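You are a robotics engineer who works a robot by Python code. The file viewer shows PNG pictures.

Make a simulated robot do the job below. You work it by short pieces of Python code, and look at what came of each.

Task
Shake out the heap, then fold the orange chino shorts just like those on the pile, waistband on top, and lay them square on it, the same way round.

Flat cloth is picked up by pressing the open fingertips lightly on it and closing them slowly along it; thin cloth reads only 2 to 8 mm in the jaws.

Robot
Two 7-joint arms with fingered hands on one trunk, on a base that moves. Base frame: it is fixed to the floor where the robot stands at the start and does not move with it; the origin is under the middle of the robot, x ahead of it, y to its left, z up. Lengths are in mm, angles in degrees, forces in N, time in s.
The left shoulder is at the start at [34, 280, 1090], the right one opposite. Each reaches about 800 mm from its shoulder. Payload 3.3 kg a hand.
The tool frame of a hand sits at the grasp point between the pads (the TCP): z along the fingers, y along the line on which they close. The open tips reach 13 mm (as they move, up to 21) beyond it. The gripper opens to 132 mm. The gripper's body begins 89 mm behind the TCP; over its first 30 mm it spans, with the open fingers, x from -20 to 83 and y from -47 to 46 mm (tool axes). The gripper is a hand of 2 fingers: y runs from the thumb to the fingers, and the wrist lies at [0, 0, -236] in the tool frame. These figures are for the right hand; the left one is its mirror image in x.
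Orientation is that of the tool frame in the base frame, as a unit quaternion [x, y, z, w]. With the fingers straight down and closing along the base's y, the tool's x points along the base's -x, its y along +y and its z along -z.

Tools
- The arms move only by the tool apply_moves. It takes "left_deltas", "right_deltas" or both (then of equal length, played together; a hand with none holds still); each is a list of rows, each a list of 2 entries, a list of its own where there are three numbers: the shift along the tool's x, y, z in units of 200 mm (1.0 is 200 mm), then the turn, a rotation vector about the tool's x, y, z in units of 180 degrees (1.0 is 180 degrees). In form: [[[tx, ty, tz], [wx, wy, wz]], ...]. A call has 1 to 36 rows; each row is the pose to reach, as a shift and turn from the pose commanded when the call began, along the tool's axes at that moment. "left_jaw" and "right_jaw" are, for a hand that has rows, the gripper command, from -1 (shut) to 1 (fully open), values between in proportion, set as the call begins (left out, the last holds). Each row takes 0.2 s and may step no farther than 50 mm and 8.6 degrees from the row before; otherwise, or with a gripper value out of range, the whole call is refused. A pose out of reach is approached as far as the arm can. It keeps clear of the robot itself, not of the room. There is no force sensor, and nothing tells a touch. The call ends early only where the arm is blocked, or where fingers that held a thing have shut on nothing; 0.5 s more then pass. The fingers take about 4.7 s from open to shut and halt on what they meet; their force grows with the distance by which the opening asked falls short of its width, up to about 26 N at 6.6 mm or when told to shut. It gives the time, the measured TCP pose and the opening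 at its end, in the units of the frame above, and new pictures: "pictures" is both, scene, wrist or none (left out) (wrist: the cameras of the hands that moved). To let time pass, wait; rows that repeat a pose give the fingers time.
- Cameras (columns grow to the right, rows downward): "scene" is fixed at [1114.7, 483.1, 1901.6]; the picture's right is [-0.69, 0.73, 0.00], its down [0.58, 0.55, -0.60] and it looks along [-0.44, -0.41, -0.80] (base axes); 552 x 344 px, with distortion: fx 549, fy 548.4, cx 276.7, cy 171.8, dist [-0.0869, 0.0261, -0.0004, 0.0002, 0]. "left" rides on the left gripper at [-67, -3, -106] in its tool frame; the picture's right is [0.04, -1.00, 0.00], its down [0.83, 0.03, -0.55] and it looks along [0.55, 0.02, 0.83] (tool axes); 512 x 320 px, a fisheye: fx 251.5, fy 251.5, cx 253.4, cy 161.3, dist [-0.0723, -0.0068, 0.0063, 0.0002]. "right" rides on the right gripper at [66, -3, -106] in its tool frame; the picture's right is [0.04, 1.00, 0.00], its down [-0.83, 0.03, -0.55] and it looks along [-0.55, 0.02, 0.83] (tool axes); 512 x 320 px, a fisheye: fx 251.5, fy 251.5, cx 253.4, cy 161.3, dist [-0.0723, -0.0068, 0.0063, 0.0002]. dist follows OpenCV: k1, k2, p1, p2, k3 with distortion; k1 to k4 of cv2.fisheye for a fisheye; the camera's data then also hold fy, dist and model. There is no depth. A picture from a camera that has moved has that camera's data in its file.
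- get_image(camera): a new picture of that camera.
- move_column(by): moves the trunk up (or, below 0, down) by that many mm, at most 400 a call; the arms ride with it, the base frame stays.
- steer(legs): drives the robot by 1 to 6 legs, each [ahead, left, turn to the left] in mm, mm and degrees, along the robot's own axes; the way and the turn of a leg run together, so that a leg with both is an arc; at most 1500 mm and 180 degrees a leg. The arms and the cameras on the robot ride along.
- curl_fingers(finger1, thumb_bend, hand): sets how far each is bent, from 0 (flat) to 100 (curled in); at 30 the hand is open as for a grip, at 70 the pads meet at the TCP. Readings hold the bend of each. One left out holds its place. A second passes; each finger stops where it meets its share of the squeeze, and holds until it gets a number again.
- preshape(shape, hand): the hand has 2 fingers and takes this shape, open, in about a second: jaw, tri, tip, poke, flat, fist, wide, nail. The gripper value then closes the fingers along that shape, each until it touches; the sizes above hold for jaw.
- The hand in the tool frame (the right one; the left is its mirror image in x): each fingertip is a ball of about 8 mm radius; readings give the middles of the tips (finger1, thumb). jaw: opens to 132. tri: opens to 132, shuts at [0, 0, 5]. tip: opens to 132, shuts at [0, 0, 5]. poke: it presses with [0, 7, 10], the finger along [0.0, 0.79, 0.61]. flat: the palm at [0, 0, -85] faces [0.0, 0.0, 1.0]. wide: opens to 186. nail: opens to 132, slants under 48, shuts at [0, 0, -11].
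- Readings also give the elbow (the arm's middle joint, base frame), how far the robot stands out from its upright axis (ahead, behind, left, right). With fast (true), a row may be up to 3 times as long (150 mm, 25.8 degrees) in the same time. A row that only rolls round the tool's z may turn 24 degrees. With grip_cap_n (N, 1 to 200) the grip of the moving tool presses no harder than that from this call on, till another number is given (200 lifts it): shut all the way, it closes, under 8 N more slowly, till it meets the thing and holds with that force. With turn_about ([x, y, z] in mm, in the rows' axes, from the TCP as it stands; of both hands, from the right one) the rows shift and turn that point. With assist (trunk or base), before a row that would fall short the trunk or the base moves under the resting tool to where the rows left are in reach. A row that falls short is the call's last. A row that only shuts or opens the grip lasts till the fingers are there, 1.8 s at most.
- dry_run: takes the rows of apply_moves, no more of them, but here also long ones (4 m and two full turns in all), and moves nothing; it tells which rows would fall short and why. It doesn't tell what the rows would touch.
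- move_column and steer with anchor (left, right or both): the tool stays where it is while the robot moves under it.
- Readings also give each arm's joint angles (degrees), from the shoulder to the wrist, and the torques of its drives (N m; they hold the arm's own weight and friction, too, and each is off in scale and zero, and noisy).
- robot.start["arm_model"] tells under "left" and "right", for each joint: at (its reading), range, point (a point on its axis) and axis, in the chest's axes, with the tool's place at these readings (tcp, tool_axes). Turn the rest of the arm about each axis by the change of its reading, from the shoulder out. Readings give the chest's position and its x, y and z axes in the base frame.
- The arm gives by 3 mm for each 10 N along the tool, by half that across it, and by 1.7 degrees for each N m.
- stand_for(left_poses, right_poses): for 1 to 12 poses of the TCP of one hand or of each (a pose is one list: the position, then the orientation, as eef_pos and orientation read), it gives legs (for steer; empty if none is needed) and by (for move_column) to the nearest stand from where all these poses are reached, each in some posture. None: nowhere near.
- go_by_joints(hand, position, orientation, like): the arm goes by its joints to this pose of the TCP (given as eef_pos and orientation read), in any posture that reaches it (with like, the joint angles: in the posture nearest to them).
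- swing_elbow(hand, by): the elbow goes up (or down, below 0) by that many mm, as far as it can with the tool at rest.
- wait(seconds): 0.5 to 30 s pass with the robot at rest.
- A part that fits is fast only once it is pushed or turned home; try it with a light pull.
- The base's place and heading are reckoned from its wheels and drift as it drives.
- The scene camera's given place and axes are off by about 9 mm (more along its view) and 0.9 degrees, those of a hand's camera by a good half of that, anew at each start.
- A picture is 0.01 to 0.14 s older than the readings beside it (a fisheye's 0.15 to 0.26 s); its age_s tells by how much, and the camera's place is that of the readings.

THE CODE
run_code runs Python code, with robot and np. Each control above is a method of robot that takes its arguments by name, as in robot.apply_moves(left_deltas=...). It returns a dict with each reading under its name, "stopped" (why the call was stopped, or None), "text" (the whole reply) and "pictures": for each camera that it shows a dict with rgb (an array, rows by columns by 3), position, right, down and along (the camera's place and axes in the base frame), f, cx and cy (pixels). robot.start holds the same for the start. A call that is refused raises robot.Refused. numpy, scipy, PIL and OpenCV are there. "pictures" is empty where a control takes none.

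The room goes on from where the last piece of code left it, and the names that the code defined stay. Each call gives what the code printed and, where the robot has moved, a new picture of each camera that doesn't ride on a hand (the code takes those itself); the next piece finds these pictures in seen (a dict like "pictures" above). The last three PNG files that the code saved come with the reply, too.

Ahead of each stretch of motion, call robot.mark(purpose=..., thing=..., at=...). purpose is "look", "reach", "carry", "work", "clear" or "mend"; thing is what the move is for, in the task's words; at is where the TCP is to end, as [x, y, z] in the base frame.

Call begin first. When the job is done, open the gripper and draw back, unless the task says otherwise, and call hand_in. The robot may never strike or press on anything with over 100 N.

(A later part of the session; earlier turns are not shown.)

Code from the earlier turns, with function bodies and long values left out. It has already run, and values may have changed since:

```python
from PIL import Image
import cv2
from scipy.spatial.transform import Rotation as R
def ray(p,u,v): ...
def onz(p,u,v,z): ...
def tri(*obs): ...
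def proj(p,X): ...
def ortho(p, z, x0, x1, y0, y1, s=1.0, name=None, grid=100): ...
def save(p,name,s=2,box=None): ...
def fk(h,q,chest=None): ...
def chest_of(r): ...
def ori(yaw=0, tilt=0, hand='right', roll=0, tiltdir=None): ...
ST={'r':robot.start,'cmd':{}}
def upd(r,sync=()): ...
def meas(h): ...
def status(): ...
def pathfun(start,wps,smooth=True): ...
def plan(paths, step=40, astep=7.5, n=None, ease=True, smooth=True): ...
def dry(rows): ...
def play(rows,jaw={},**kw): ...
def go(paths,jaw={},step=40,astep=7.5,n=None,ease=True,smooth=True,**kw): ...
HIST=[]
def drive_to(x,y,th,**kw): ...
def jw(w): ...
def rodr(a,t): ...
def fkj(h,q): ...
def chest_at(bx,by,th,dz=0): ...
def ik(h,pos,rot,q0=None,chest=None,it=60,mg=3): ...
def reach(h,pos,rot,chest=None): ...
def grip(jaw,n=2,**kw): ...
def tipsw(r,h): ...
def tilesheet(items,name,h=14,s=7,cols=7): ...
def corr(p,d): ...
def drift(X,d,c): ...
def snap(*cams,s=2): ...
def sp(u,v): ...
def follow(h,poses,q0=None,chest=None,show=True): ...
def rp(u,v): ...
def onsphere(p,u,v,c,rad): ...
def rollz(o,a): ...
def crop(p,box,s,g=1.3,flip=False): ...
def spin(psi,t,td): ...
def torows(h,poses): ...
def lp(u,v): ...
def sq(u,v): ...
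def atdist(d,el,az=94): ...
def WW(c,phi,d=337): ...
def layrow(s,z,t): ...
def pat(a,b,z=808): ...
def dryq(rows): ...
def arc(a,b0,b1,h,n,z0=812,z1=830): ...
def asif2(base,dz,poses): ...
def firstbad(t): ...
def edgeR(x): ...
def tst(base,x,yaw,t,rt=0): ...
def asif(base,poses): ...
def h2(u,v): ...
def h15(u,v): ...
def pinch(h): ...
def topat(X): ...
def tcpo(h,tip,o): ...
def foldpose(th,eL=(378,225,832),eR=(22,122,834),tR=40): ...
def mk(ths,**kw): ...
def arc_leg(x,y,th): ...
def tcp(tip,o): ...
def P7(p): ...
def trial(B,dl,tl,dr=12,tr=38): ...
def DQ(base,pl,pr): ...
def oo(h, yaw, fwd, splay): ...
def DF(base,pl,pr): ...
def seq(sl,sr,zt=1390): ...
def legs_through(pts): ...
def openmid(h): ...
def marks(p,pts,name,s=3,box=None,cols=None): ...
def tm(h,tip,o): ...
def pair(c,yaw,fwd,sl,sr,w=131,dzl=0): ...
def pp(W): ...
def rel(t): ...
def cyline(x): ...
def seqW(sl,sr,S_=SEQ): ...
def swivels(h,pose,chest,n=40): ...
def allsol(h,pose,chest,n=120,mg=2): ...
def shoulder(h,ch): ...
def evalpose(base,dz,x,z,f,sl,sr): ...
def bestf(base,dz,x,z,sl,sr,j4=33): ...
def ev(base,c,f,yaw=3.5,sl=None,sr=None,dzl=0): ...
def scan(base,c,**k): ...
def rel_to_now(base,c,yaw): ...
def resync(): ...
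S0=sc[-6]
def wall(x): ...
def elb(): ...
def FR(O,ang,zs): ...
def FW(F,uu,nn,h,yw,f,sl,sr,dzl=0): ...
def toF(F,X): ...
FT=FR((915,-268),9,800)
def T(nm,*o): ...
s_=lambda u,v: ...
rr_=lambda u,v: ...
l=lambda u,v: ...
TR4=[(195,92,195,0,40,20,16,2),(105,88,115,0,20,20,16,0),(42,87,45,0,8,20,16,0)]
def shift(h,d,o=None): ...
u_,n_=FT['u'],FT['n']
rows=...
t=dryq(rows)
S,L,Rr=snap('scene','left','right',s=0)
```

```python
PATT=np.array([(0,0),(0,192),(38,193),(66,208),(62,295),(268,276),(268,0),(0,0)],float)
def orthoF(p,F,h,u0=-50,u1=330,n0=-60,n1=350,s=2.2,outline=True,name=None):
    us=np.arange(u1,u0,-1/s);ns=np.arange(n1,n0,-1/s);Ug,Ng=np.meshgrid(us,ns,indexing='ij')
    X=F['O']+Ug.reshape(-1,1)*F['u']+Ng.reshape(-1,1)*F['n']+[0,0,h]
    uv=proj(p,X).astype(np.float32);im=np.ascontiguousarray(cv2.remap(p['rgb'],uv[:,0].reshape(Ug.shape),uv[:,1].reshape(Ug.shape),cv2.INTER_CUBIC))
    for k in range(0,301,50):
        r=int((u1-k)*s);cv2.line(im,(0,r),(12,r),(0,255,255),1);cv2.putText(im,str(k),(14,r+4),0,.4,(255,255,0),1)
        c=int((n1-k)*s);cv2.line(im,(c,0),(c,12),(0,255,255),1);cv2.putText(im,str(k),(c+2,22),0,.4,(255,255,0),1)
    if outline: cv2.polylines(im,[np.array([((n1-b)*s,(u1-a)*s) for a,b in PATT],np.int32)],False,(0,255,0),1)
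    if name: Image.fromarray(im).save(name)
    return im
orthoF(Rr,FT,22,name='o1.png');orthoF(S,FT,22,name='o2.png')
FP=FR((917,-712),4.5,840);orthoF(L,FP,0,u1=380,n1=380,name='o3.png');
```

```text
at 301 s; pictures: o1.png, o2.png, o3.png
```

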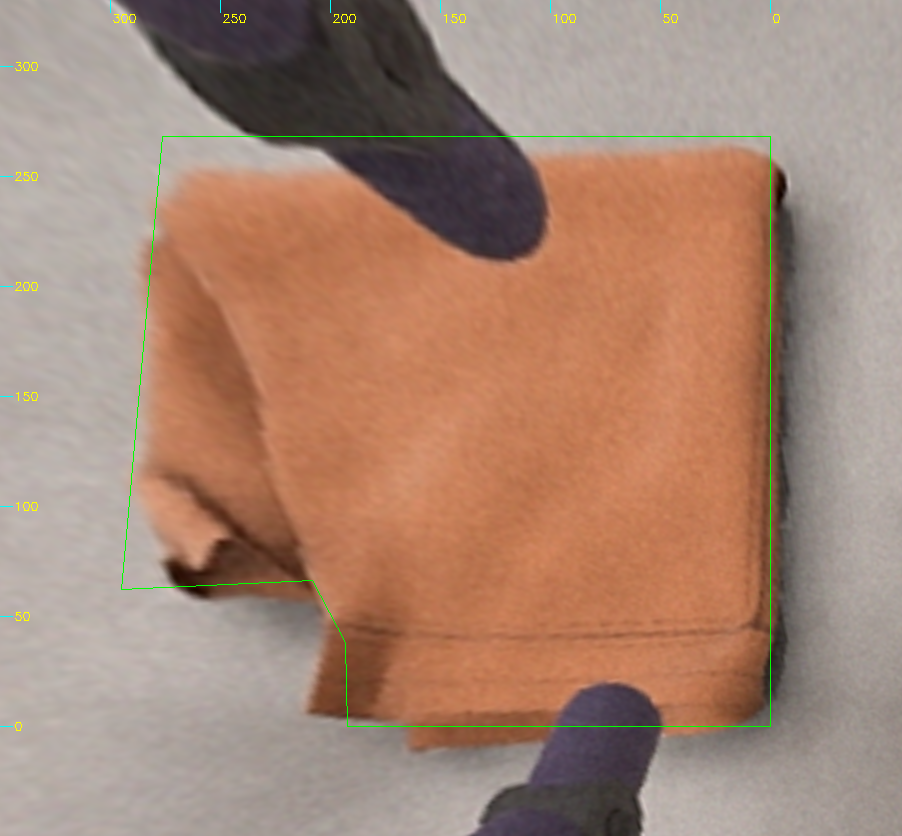

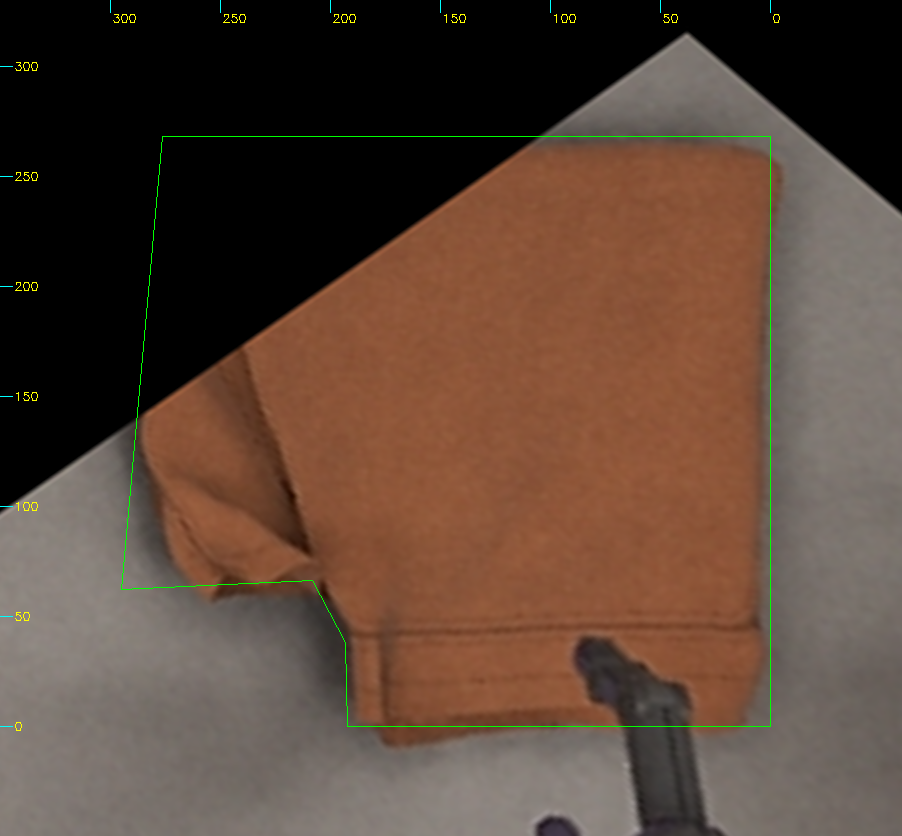

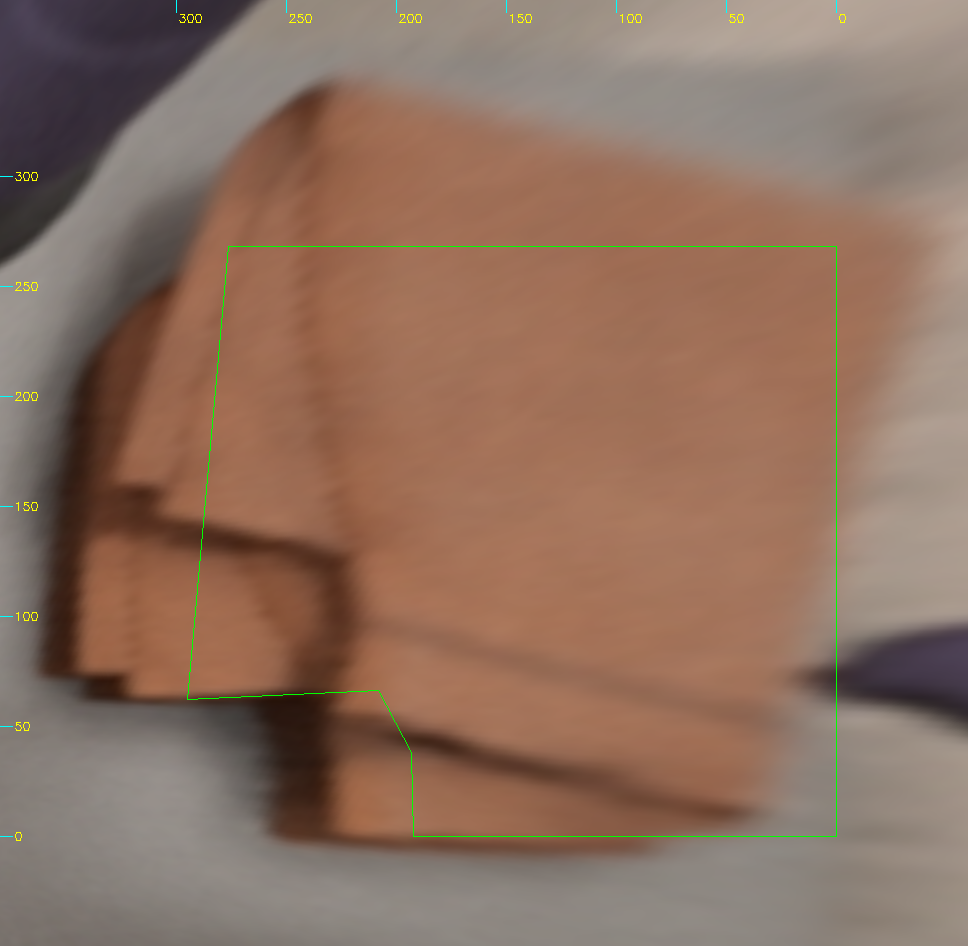

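```python
Sx=[p for c,p in HIST if c=='scene']
S1=Sx[-3]
print([ (i,Sx[i]['rgb'].shape) for i in(-1,)])
kw=dict(u0=-40,u1=220,n0=20,n1=380,s=2.6,outline=False)
a=orthoF(S0,FP,0,**kw);b=orthoF(S1,FP,0,**kw)
Image.fromarray(a).save('o1.png');Image.fromarray(b).save('o2.png')
```

```text
[(-1, (344, 552, 3))]
at 301 s; pictures: o1.png, o2.png
```

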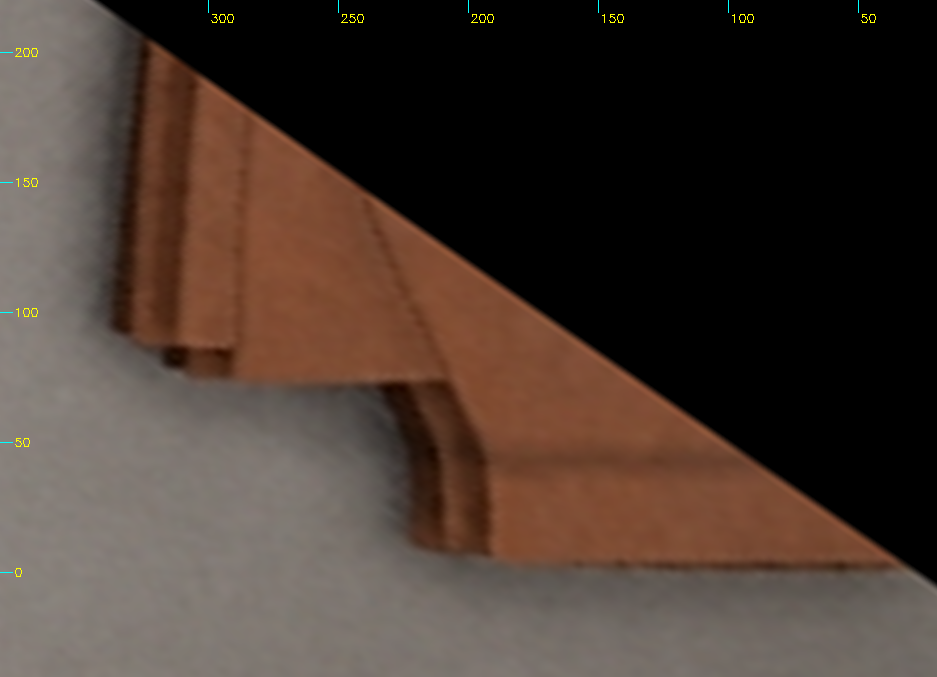

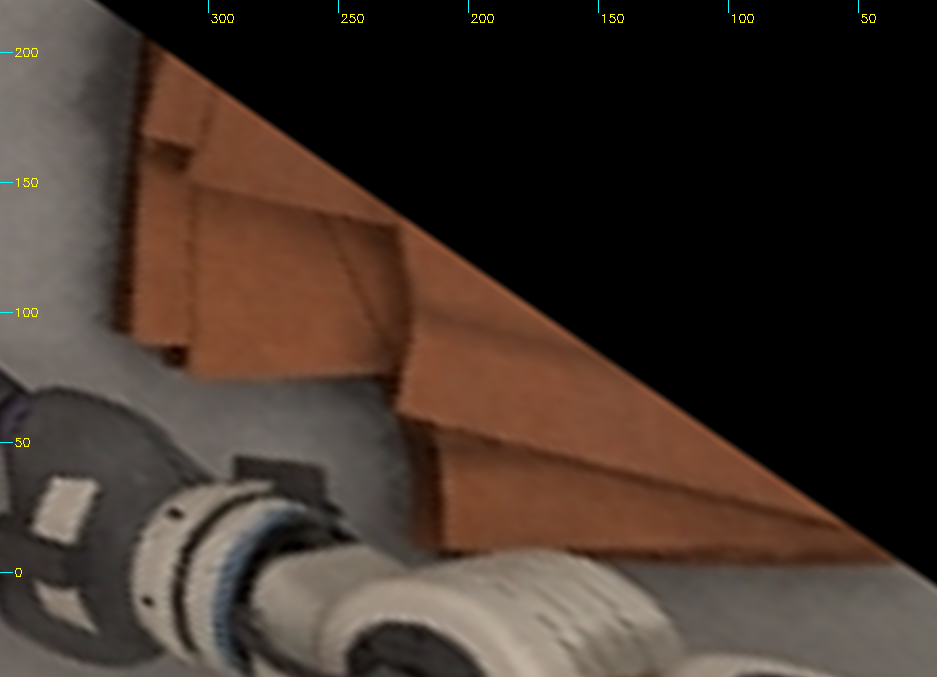

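```python
def px2F(pts,s=2.6,u1=220,n1=380): return np.array([(u1-r/s,n1-c/s) for c,r in pts])
ORG=px2F([(492,558),(450,380),(236,376),(181,346)]);NOW=px2F([(400,410),(397,225),(188,180),(144,137)])
def fit2(A,B):
    a,b=A.mean(0),B.mean(0);H=(A-a).T@(B-b);th=np.arctan2(H[0,1]-H[1,0],H[0,0]+H[1,1]);Rm=np.array([[np.cos(th),-np.sin(th)],[np.sin(th),np.cos(th)]])
    return np.degrees(th),Rm,b-Rm@a,np.linalg.norm((A@Rm.T+b-Rm@a)-B,axis=1).round(1)
th,Rm,tt,res=fit2(ORG,NOW);print(th,tt,res)
CM=np.array([145,135.]);CMn=Rm@CM+tt;print(CM,CMn)
def F2W(F,p,h=0): return F['O']+F['u']*p[0]+F['n']*p[1]+[0,0,h]
print(F2W(FP,CM),F2W(FP,CMn))
OMo=np.array([0,-.5,5.])
def tmo(tip,o): return (np.array(tip,float)-o.apply(OMo),o)
for nm,of in [('along u',lambda y:oo('right',y,0,0)),('along n',lambda y:ori(y,12,'right'))]:
    path=[tmo(F2W(FP,CMn,90),of(4.5+th)),tmo(F2W(FP,CMn,6),of(4.5+th)),tmo(F2W(FP,CM,6),of(4.5)),tmo(F2W(FP,CM,100),of(4.5))]
    rows=plan({'right':path},step=40);print(nm,len(rows['right']),dryq(rows));follow('right',rows['right'])
```

```text
-12.134989357660285 [17.01379691 40.38037389] [0.4 0.8 0.8 0.9]
[145. 135.] [187.15288925 141.88253771]
[1050.96103547 -566.03959107  840.        ] [1092.44398374 -555.87099235  840.        ]
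along u 18 right hand would fall short: row 8, 9, 10, 11, 12 (row 8: joint 3 at its end (1 is at the shoulder); short by 9.0 mm and 1.0 degrees; another posture 
right end q [ 125.   13. -141.   47.  -83.   51.  -63.] maxerr 22.9 elbow y -631.0 -554.0
along n 22 every row is in reach
right end q [ 126.   33. -114.   76.  -83.   19.   46.] maxerr 0.0 elbow y -700.0 -549.0
at 301 s; pictures: scene
```

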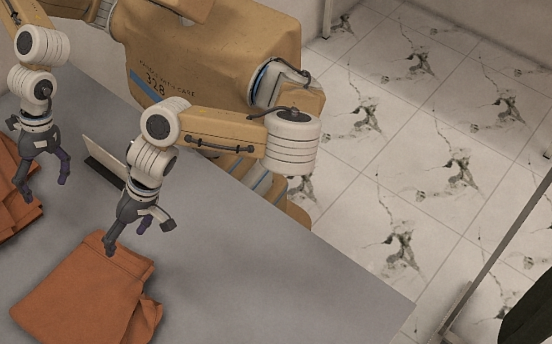

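```python
TH=-12.8
of=lambda y:ori(y,15,'right')
rows=plan({'right':[tmo(F2W(FP,CMn,70),of(4.5+TH))]},step=40,astep=8);t=dryq(rows);print(len(rows['right']),t)
if 'short' not in t:
    robot.mark(purpose='mend',thing='pile',at=F2W(FP,CMn,10).round().tolist())
    play(rows,jaw={'right':1.0});status();elb()
S,L,Rr=snap('scene','left','right',s=0)
save(S,'s.png',5,box=(0,90,140,260));save(Rr,'r.png',2);save(L,'l.png',2)
```

```text
15 every row is in reach
left [917.8, -93.8, 974.9] cmd [916.8 -92.2 974.4] w 66.0 q [ 130.   29. -101.  107.  -70.   15.  -10.] tips [[0.1, 40.7, 4.8], [-0.4, -42.5, 4.9]]
right [1091.9, -556.3, 915.0] cmd [1091.2 -555.2  914.8] w 131.4 q [ 123.   25. -122.   69.  -74.   18.   59.] tips [[0.5, 73.8, 4.9], [-0.1, -75.1, 5.0]]
t 304.3 stopped None base [492.2, -318.2, 9.1] chest [512.6, -315.2, 1089.9] [0.9843, 0.162, -0.0695]
right elbow [831.0, -651.0, 1212.0] to wall 191 pinches [920. -94. 971.] [1093. -557.  910.]
at 304 s; pictures: scene, s.png, r.png, l.png
```

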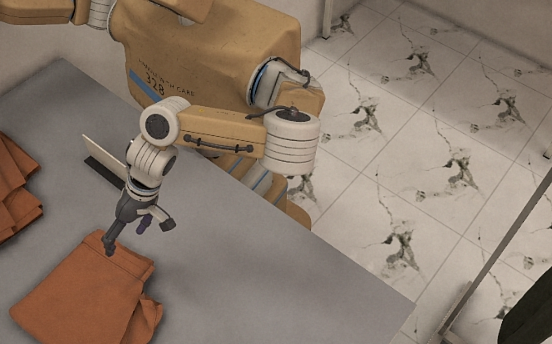

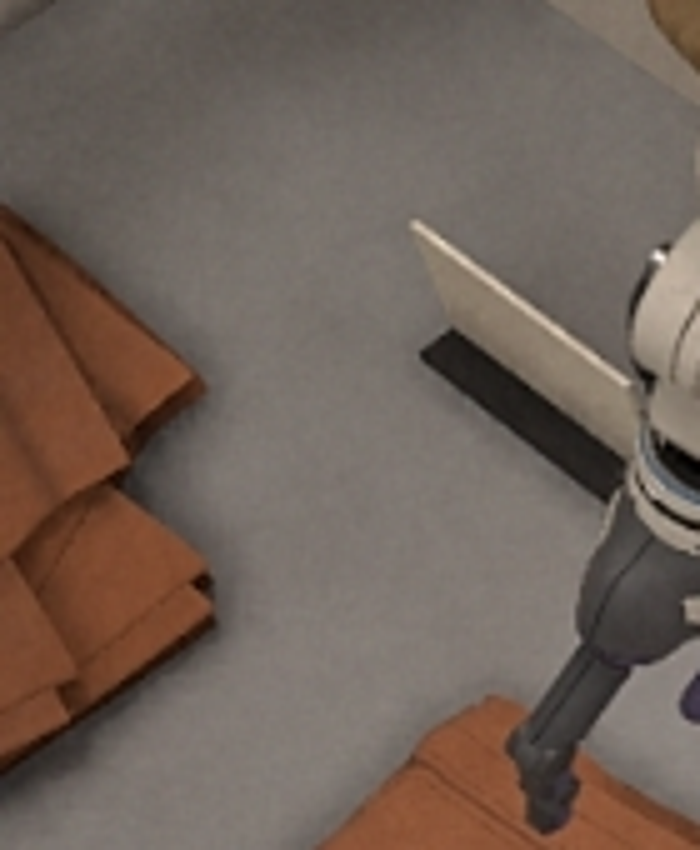

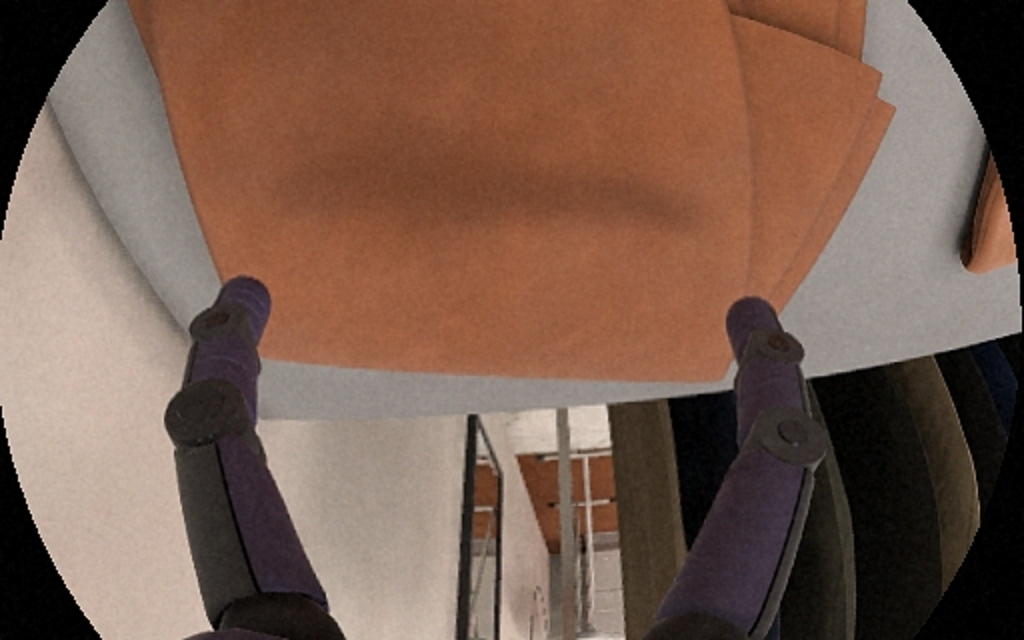

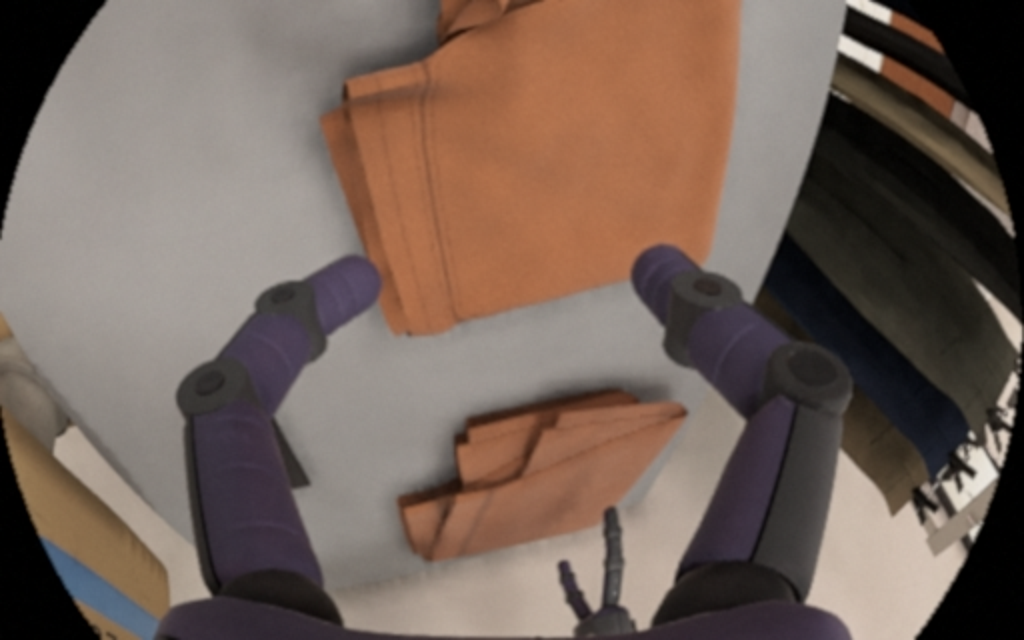

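```python
s_=lambda u,v:(S,u/5-.5,90+v/5-.5)
def T(nm,*o,F=None): X,res=tri(*o);print(nm,X,toF(F or FP,X),res)
T('C',s_(77,680),rr_(882,72));T('D',s_(70,718),rr_(896,107));T('B',s_(12,560),rr_(731,15))
T('far left',rr_(724,381),l(686,411))
orthoF(Rr,FP,0,u0=80,u1=380,n0=-90,n1=380,name='o1.png');
```

```text
C [1044.2 -394.8  834.2] [152. 306.  -6.] [1.3, 1.3]
D [1058.6 -380.3  833.4] [167. 320.  -7.] [0.1, 0.1]
B [1031.7 -473.4  838.4] [133. 229.  -2.] [0.2, 0.2]
far left [1234.3 -442.5  842.2] [337. 244.   2.] [2.8, 2.8]
at 304 s; pictures: o1.png
```

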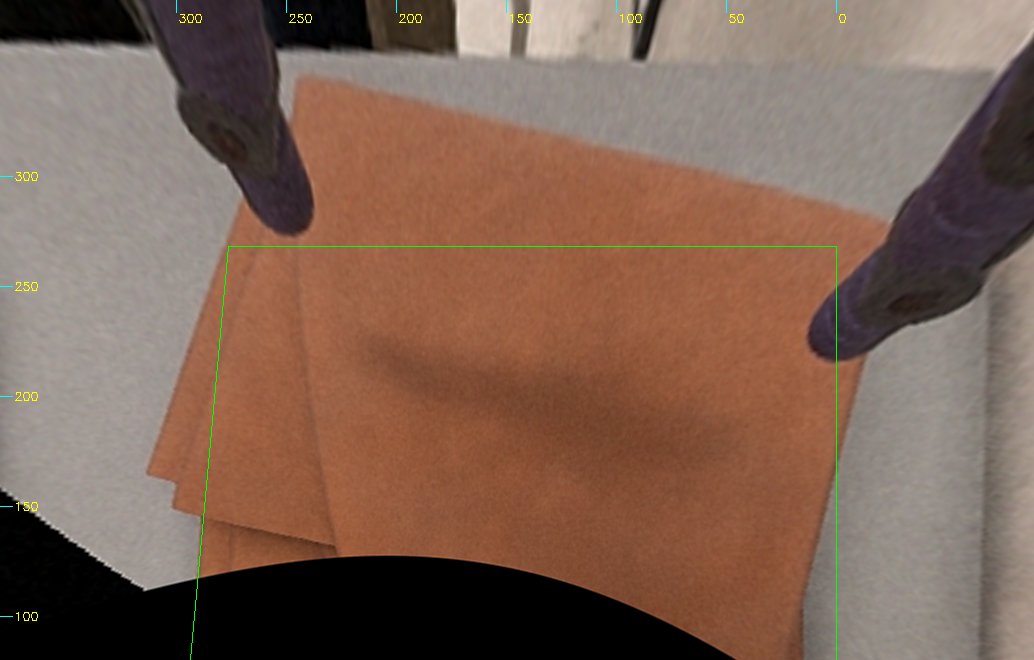

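```python
o0=of(4.5+TH)
r=play({'right':[tmo(F2W(FP,CMn,h),o0) for h in(50,30,18,12,9,8)]});status()
print(np.round(tipsw(ST['r'],'right'),1),ST['r']['right_joint torques'])
```

```text
left [917.7, -93.5, 974.8] cmd [916.8 -92.2 974.4] w 66.0 q [ 130.   29. -101.  107.  -70.   15.  -10.] tips [[0.1, 40.7, 4.8], [-0.4, -42.5, 4.9]]
right [1092.0, -555.1, 856.7] cmd [1091.2 -555.2  852.8] w 132.0 q [ 118.   27. -123.   73.  -67.   13.   63.] tips [[0.2, 75.6, 5.8], [-0.1, -75.1, 5.0]]
t 306.0 stopped None base [492.2, -318.2, 9.1] chest [511.9, -314.9, 1089.3] [0.9844, 0.162, -0.0692]
[[1104.3 -480.5  851. ]
 [1082.5 -629.6  851.9]] [12.14, -0.61, 3.18, -2.01, -0.14, 0.33, -0.18]
at 306 s; pictures: scene
```

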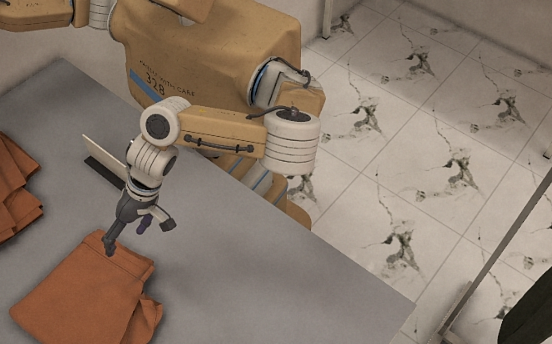

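```python
def of2(y,roll=0.6): return R.from_euler('z',y,degrees=True)*R.from_euler('x',roll,degrees=True)*ori(0,15,'right')
rows=[tmo(F2W(FP,CMn,9),of2(4.5+TH))]+[tmo(F2W(FP,CMn+(CM-CMn)*k,9),of2(4.5+TH*(1-k))) for k in(.08,.22,.38,.54,.7,.85,.95,1.0)]
robot.mark(purpose='mend',thing='pile',at=F2W(FP,CM,10).round().tolist())
r=play({'right':rows});status();elb();print(np.round(tipsw(ST['r'],'right'),1))
S,L,Rr=snap('scene','left','right',s=0)
b=orthoF(S,FP,0,**kw);Image.fromarray(b).save('o2.png');save(Rr,'r.png',2)
Image.fromarray((a//2+b//2)).save('o1.png') if False else None
```

```text
left [917.6, -93.4, 974.8] cmd [916.8 -92.2 974.4] w 66.0 q [ 130.   29. -101.  107.  -70.   15.  -10.] tips [[0.1, 40.7, 4.8], [-0.4, -42.5, 4.9]]
right [1051.4, -565.1, 857.3] cmd [1049.6 -565.7  853.8] w 132.0 q [ 121.   38. -122.   91.  -66.    8.   57.] tips [[0.0, 74.5, 6.1], [-0.1, -75.1, 5.0]]
t 308.3 stopped None base [492.2, -318.2, 9.1] chest [511.9, -314.8, 1089.2] [0.9844, 0.162, -0.0692]
right elbow [820.0, -709.0, 1189.0] to wall 134 pinches [920. -94. 971.] [1053. -565.  852.]
[[1047.1 -490.7  851.5]
 [1058.7 -639.8  852.4]]
at 308 s; pictures: scene, o2.png, r.png
```

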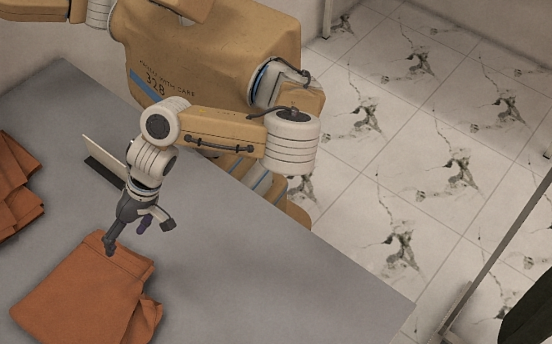

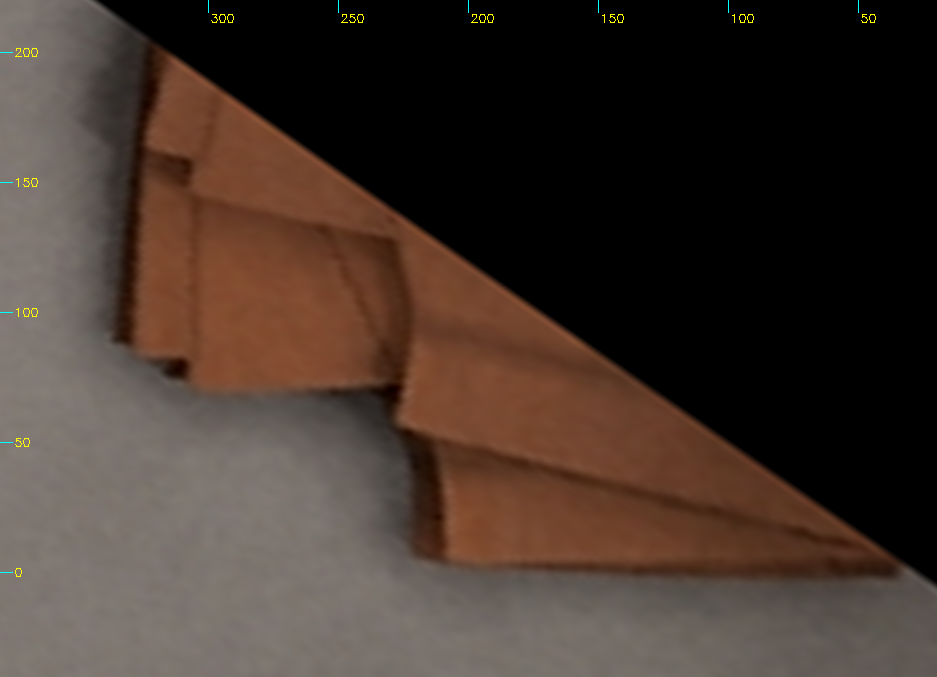

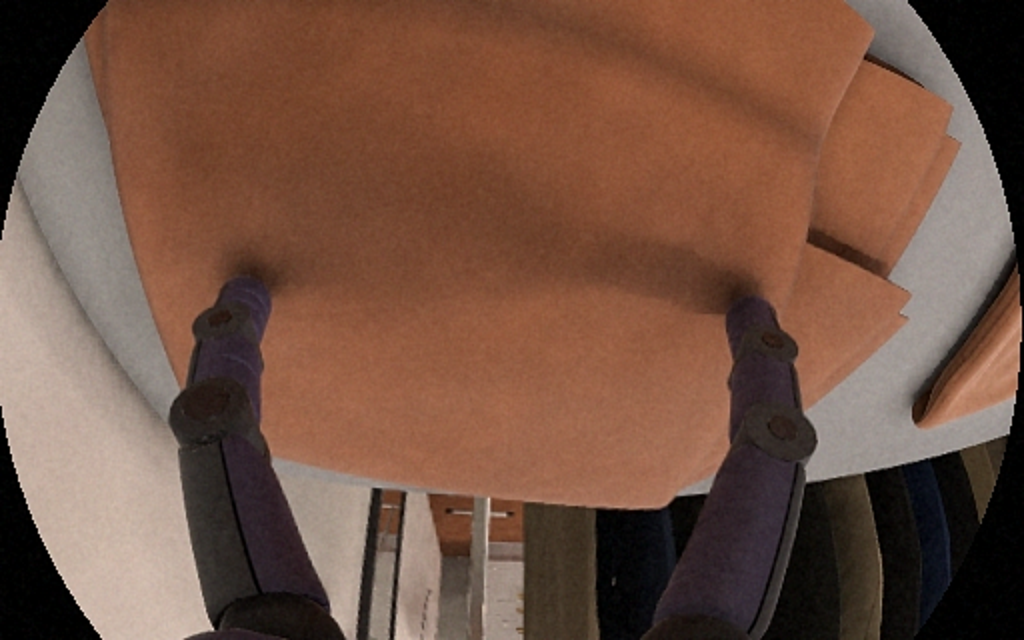

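```python
NOW2=px2F([(397,425),(397,238),(190,195),(146,150)]);th2,Rm2,t2,res=fit2(ORG,NOW2);print(th2,t2,res)
print([toF(FP,onz(*rr_(u,v),843)) for u,v in((272,457),(480,495),(670,507))])
def R2(a): a=np.radians(a);return np.array([[np.cos(a),-np.sin(a)],[np.sin(a),np.cos(a)]])
CMn=Rm2@CM+t2;CMt=CM+[-5.5,0]
def itempt(p,k):  # point p of the top item, k=0 now .. 1 restored
    return CMn+(CMt-CMn)*k+R2(TH*(1-k))@(np.array(p,float)-CM)
of3=lambda y,t:ori(y,t,'right')
for tau in(26,30,34):
    path=[tmo(F2W(FP,CM,45),of3(4.5,17)),tmo(F2W(FP,itempt((296,135),0),45),of3(4.5+TH,tau+3)),tmo(F2W(FP,itempt((294,135),0),-3),of3(4.5+TH,tau)),tmo(F2W(FP,itempt((281,135),1),-3),of3(4.5,tau))]
    rows=plan({'right':path},step=35);print(tau,len(rows['right']),dryq(rows));follow('right',rows['right'])
```

```text
-12.6531664723104 [ 9.54406748 41.30157763] [1.1 1.6 1.5 1.3]
[array([280.,  18.,   3.]), array([306., 130.,   3.]), array([331., 246.,   3.])]
26 12 right hand would fall short: row 7, 8, 9, 10 (row 7: joint 3 at its end (1 is at the shoulder); short by 4.0 mm and 0.0 degrees; another posture of th
right end q [ 103.   25. -107.   48.  -63.    2.   31.] maxerr 12.5 elbow y -711.0 -545.0
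30 12 every row is in reach
right end q [ 107.   29. -117.   61.  -54.    1.   41.] maxerr 0.3 elbow y -711.0 -563.0
34 12 every row is in reach
right end q [ 110.   31. -124.   70.  -46.   -3.   48.] maxerr 0.0 elbow y -712.0 -603.0
at 308 s; pictures: scene
```

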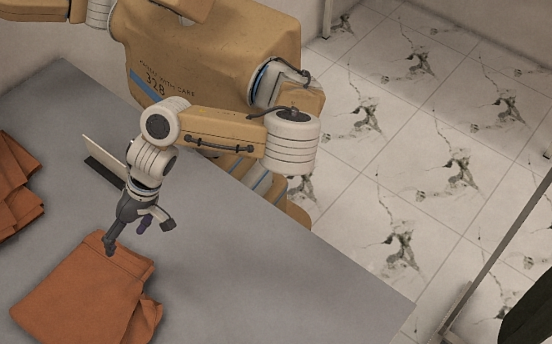

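```python
tau=31.5
path=[tmo(F2W(FP,CM+[4,0],36),of3(4.0,17)),tmo(F2W(FP,itempt((280,135),0),38),of3(4.5+TH,tau)),tmo(F2W(FP,itempt((297,135),0),18),of3(4.5+TH,tau)),tmo(F2W(FP,itempt((296,135),0),-3),of3(4.5+TH,tau))]
rows=plan({'right':path},step=25);t=dryq(rows);print(len(rows['right']),t)
if 'short' not in t:
    robot.mark(purpose='mend',thing='pile',at=F2W(FP,itempt((296,135),0),-3).round().tolist())
    play(rows);status();elb();print([toF(FP,t_) for t_ in tipsw(ST['r'],'right')])
S,L,Rr=snap('scene','left','right',s=0)
save(Rr,'r.png',2);save(L,'l.png',6,box=(190,180,370,320))
```

```text
12 every row is in reach
left [917.8, -93.6, 974.9] cmd [916.8 -92.2 974.4] w 66.0 q [ 130.   29. -101.  107.  -70.   15.  -10.] tips [[0.1, 40.7, 4.8], [-0.4, -42.5, 4.9]]
right [1236.6, -577.8, 842.0] cmd [1232.9 -577.9  841.3] w 132.0 q [ 100.   10. -135.   22.  -49.   22.   48.] tips [[0.0, 74.5, 6.1], [0.4, -74.0, 5.6]]
t 311.2 stopped None base [492.2, -318.2, 9.2] chest [512.9, -314.9, 1089.8] [0.9843, 0.1621, -0.0699]
right elbow [865.0, -570.0, 1104.0] to wall 269 pinches [920. -94. 971.] [1239. -578.  837.]
[array([349., 181.,  -3.]), array([315.,  36.,  -3.])]
at 311 s; pictures: scene, r.png, l.png
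```

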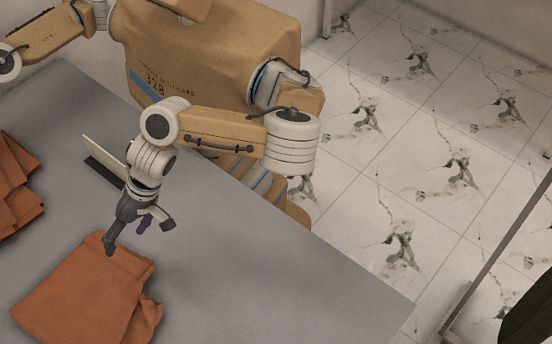

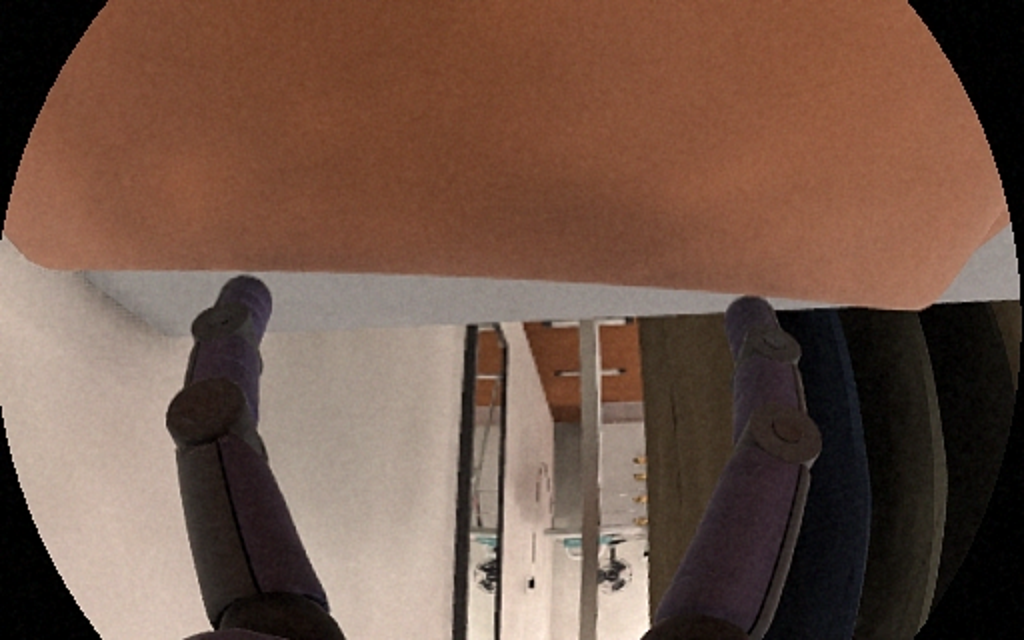

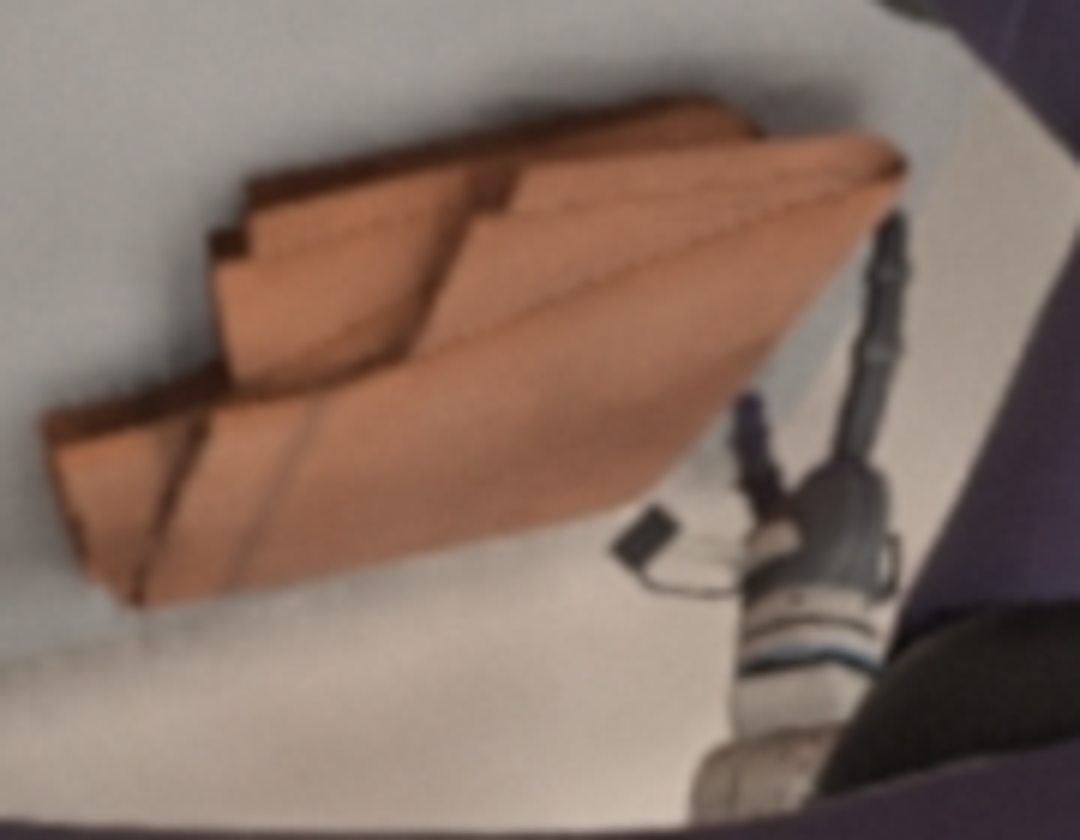

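```python
rows=[tmo(F2W(FP,itempt((u,135),k),-3),of3(4.5+TH*(1-k),tau)) for u,k in((289,0),(283,0),(282,.1),(282,.22),(282,.36),(282,.5),(282,.6))]
robot.mark(purpose='mend',thing='pile',at=F2W(FP,itempt((282,135),1),-3).round().tolist())
play({'right':rows});status();print([toF(FP,t_) for t_ in tipsw(ST['r'],'right')])
S,L,Rr=snap('scene','left','right',s=0)
b=orthoF(S,FP,0,**kw);Image.fromarray(b).save('o2.png');save(L,'l.png',6,box=(190,180,370,320))
```

```text
left [917.9, -93.9, 974.9] cmd [916.8 -92.2 974.4] w 66.0 q [ 130.   29. -101.  107.  -70.   15.  -10.] tips [[0.1, 40.7, 4.8], [-0.4, -42.5, 4.9]]
right [1196.9, -564.0, 842.0] cmd [1196.1 -563.6  841.3] w 132.0 q [ 106.   27. -116.   57.  -54.   -2.   44.] tips [[0.7, 73.7, 4.9], [0.4, -74.0, 5.6]]
t 313.6 stopped None base [492.2, -318.2, 9.1] chest [512.8, -315.3, 1090.6] [0.9843, 0.162, -0.0694]
[array([300., 199.,  -2.]), array([286.,  52.,  -3.])]
at 314 s; pictures: scene, o2.png, l.png
```

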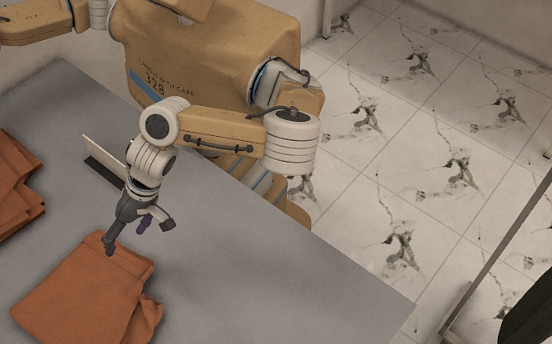

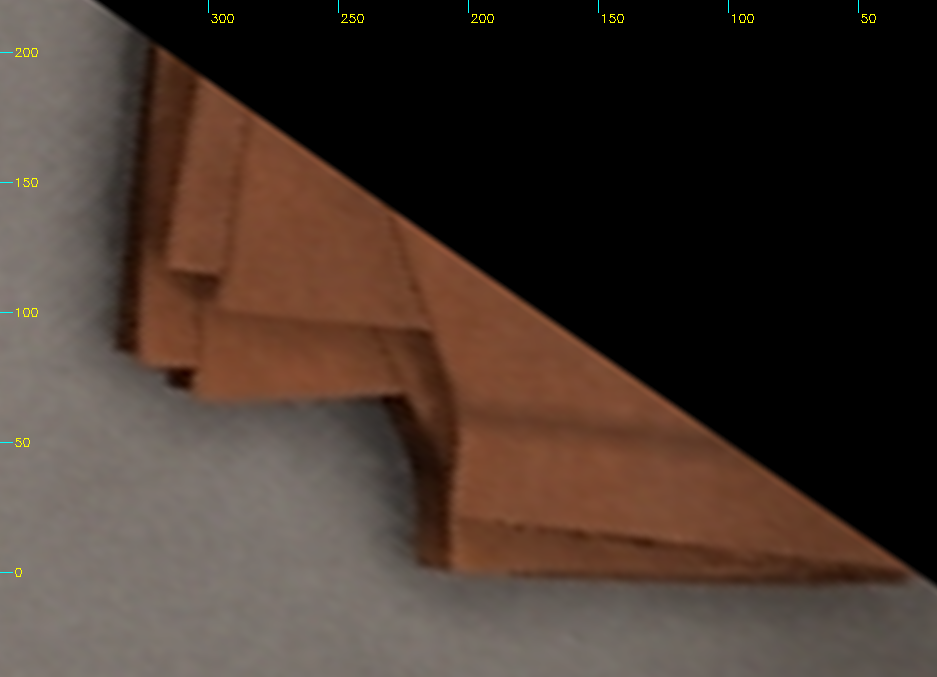

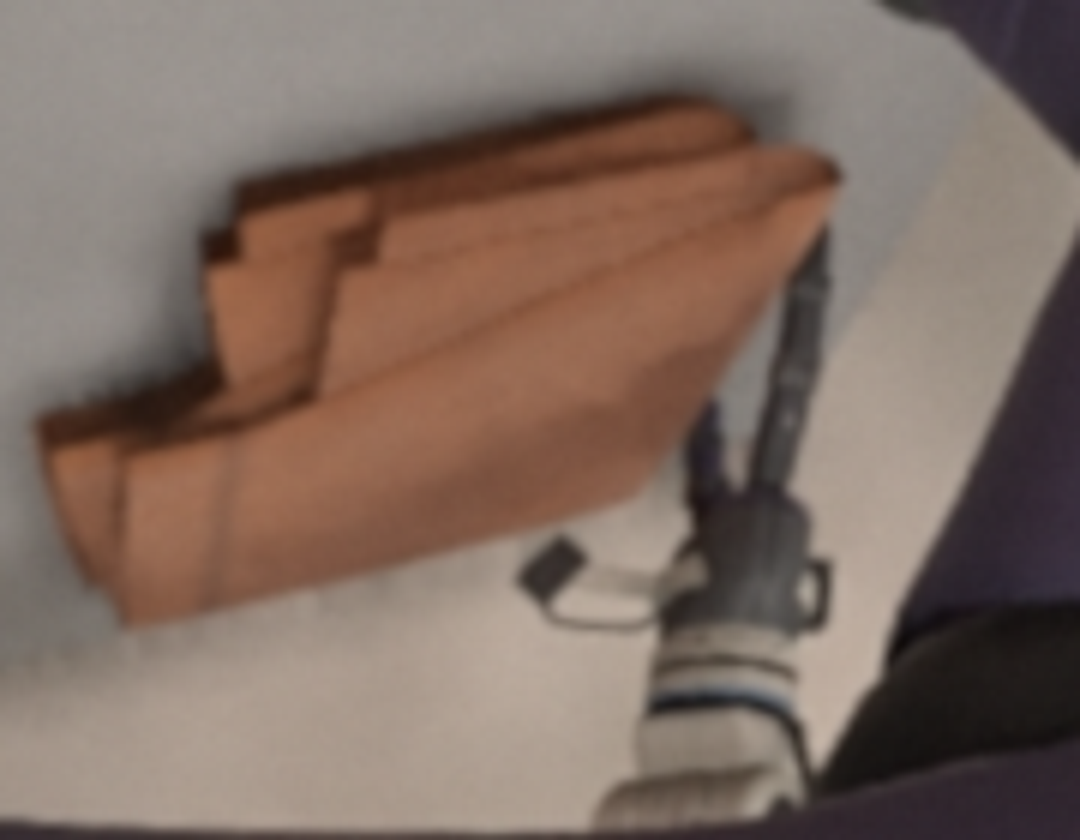

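```python
NOW3=px2F([(457,517),(432,330),(218,308),(168,268)]);TGT=ORG+[-10.5,-3]
th3,Rm3,t3,res=fit2(NOW3,TGT);print(th3,res,Rm3@NOW3.mean(0)+t3-NOW3.mean(0))
hp=itempt((282,135),.6);hy=4.5+TH*.4
hp2=Rm3@hp+t3;print(hp,hp2,hy,hy+th3)
rows=[tmo(F2W(FP,hp+(hp2-hp)*k,-3),of3(hy+th3*k,tau)) for k in(.2,.45,.7,.9,1)]
play({'right':rows});status();print([toF(FP,t_) for t_ in tipsw(ST['r'],'right')])
S,L,Rr=snap('scene','left','right',s=0)
b=orthoF(S,FP,0,**kw);Image.fromarray(b).save('o2.png');save(L,'l.png',6,box=(190,180,370,320))
```

```text
5.982846768040086 [1.4 0.9 0.9 1. ] [-33.28846154 -11.07692308]
[292.39103231 125.27820579] [271.73454121 136.72788973] -0.620000000000001 5.362846768040085
left [917.9, -94.0, 974.8] cmd [916.8 -92.2 974.4] w 66.0 q [ 130.   29. -101.  107.  -70.   15.  -10.] tips [[0.1, 40.7, 4.8], [-0.4, -42.5, 4.9]]
right [1175.3, -554.7, 842.0] cmd [1174.5 -554.1  841.3] w 130.6 q [ 107.   32. -115.   68.  -54.   -4.   42.] tips [[0.7, 73.7, 4.9], [0.4, -74.0, 5.6]]
t 314.9 stopped None base [492.2, -318.2, 9.1] chest [512.8, -315.4, 1090.6] [0.9843, 0.1621, -0.0694]
[array([271., 210.,  -3.]), array([273.,  63.,  -3.])]
at 315 s; pictures: scene, o2.png, l.png
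```

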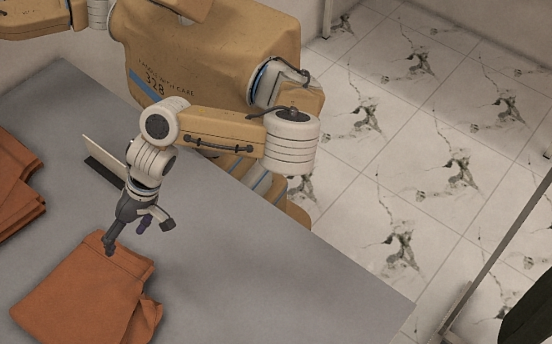

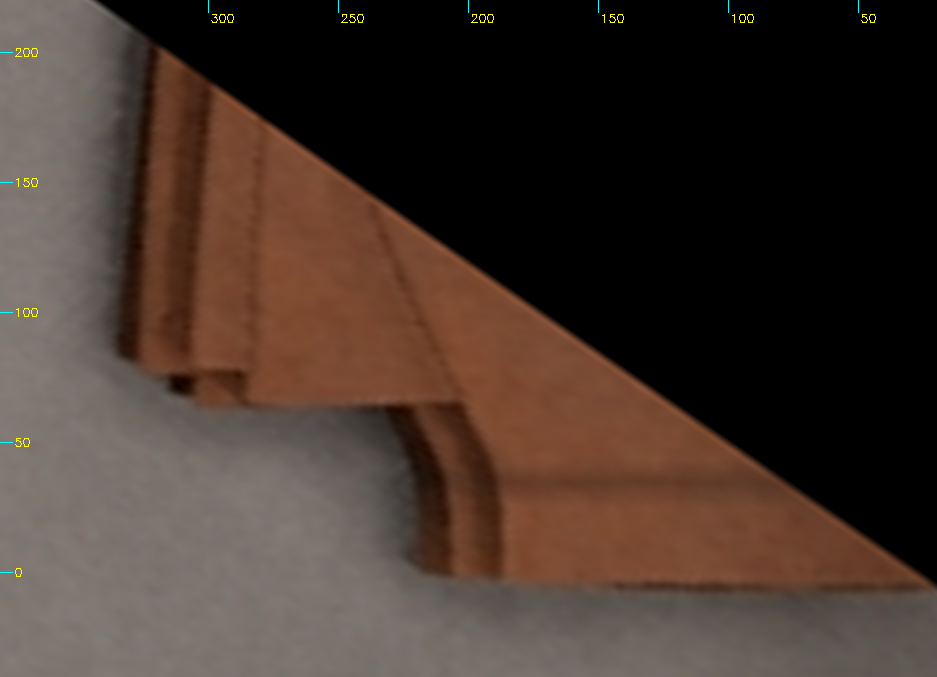

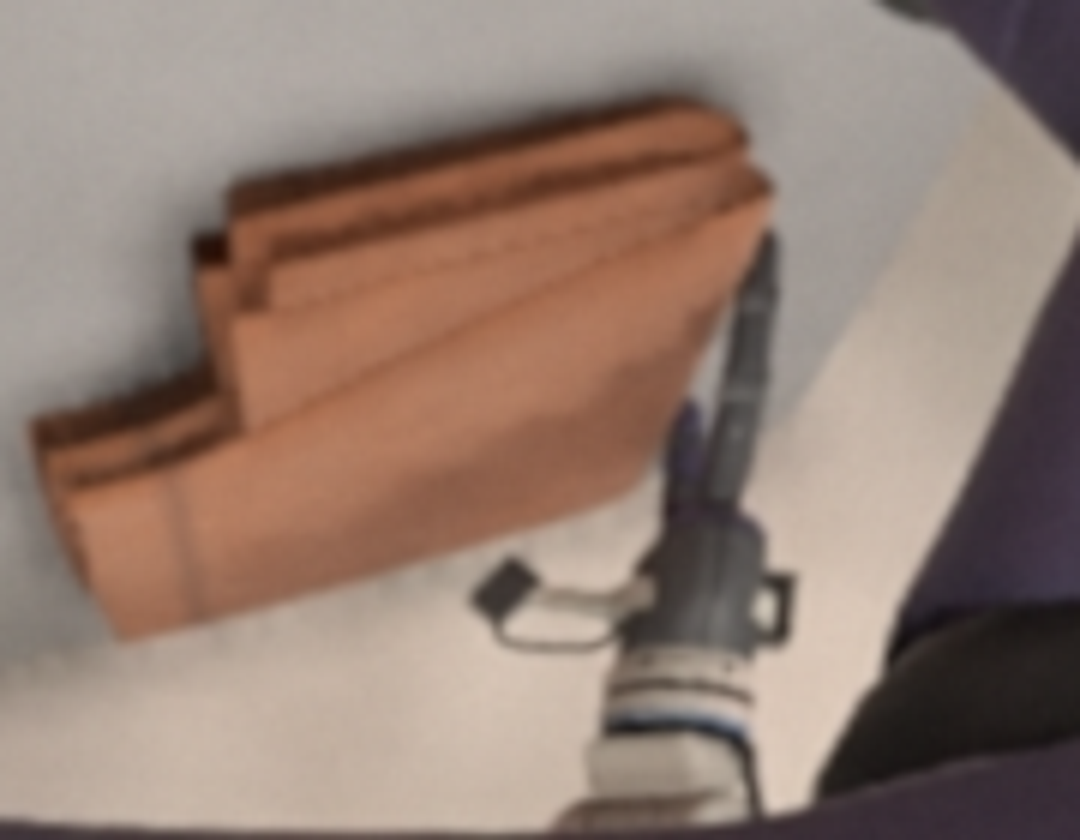

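```python
robot.mark(purpose='mend',thing='pile',at=F2W(FP,(120,190),190).round().tolist())
path=[tmo(F2W(FP,hp2+[10,0],8),of3(5,tau)),tmo(F2W(FP,hp2+[0,0],50),of3(5,tau)),tmo(F2W(FP,(100,170),190),of3(20,20))]
rows=plan({'right':path},step=38);t=dryq(rows);print(len(rows['right']),t);follow('right',rows['right'])
if 'short' not in t: play(rows,jaw={'right':jw(62)});status();elb()
S,L,Rr=snap('scene','left','right',s=0)
orthoF(Rr,FP,2,name='o1.png');save(Rr,'r.png',2);save(S,'s.png',10,box=(110,250,185,344))
```

```text
9 every row is in reach
right end q [ 141.   38. -110.   95.  -83.   24.   45.] maxerr 0.0 elbow y -718.0 -665.0
left [918.0, -93.9, 974.7] cmd [916.8 -92.2 974.4] w 66.0 q [ 130.   29. -102.  107.  -70.   15.  -10.] tips [[0.1, 40.7, 4.8], [-0.4, -42.5, 4.9]]
right [1001.7, -534.7, 1035.3] cmd [1001.6 -534.8 1034.7] w 61.2 q [ 149.   37. -121.   98.  -74.   28.   48.] tips [[0.9, 37.9, 5.2], [-0.1, -39.4, 3.8]]
t 317.2 stopped None base [492.2, -318.2, 9.1] chest [511.8, -315.5, 1090.3] [0.9844, 0.1621, -0.0686]
right elbow [751.0, -716.0, 1285.0] to wall 132 pinches [921. -94. 971.] [1003. -535. 1031.]
at 317 s; pictures: scene, o1.png, r.png, s.png
```

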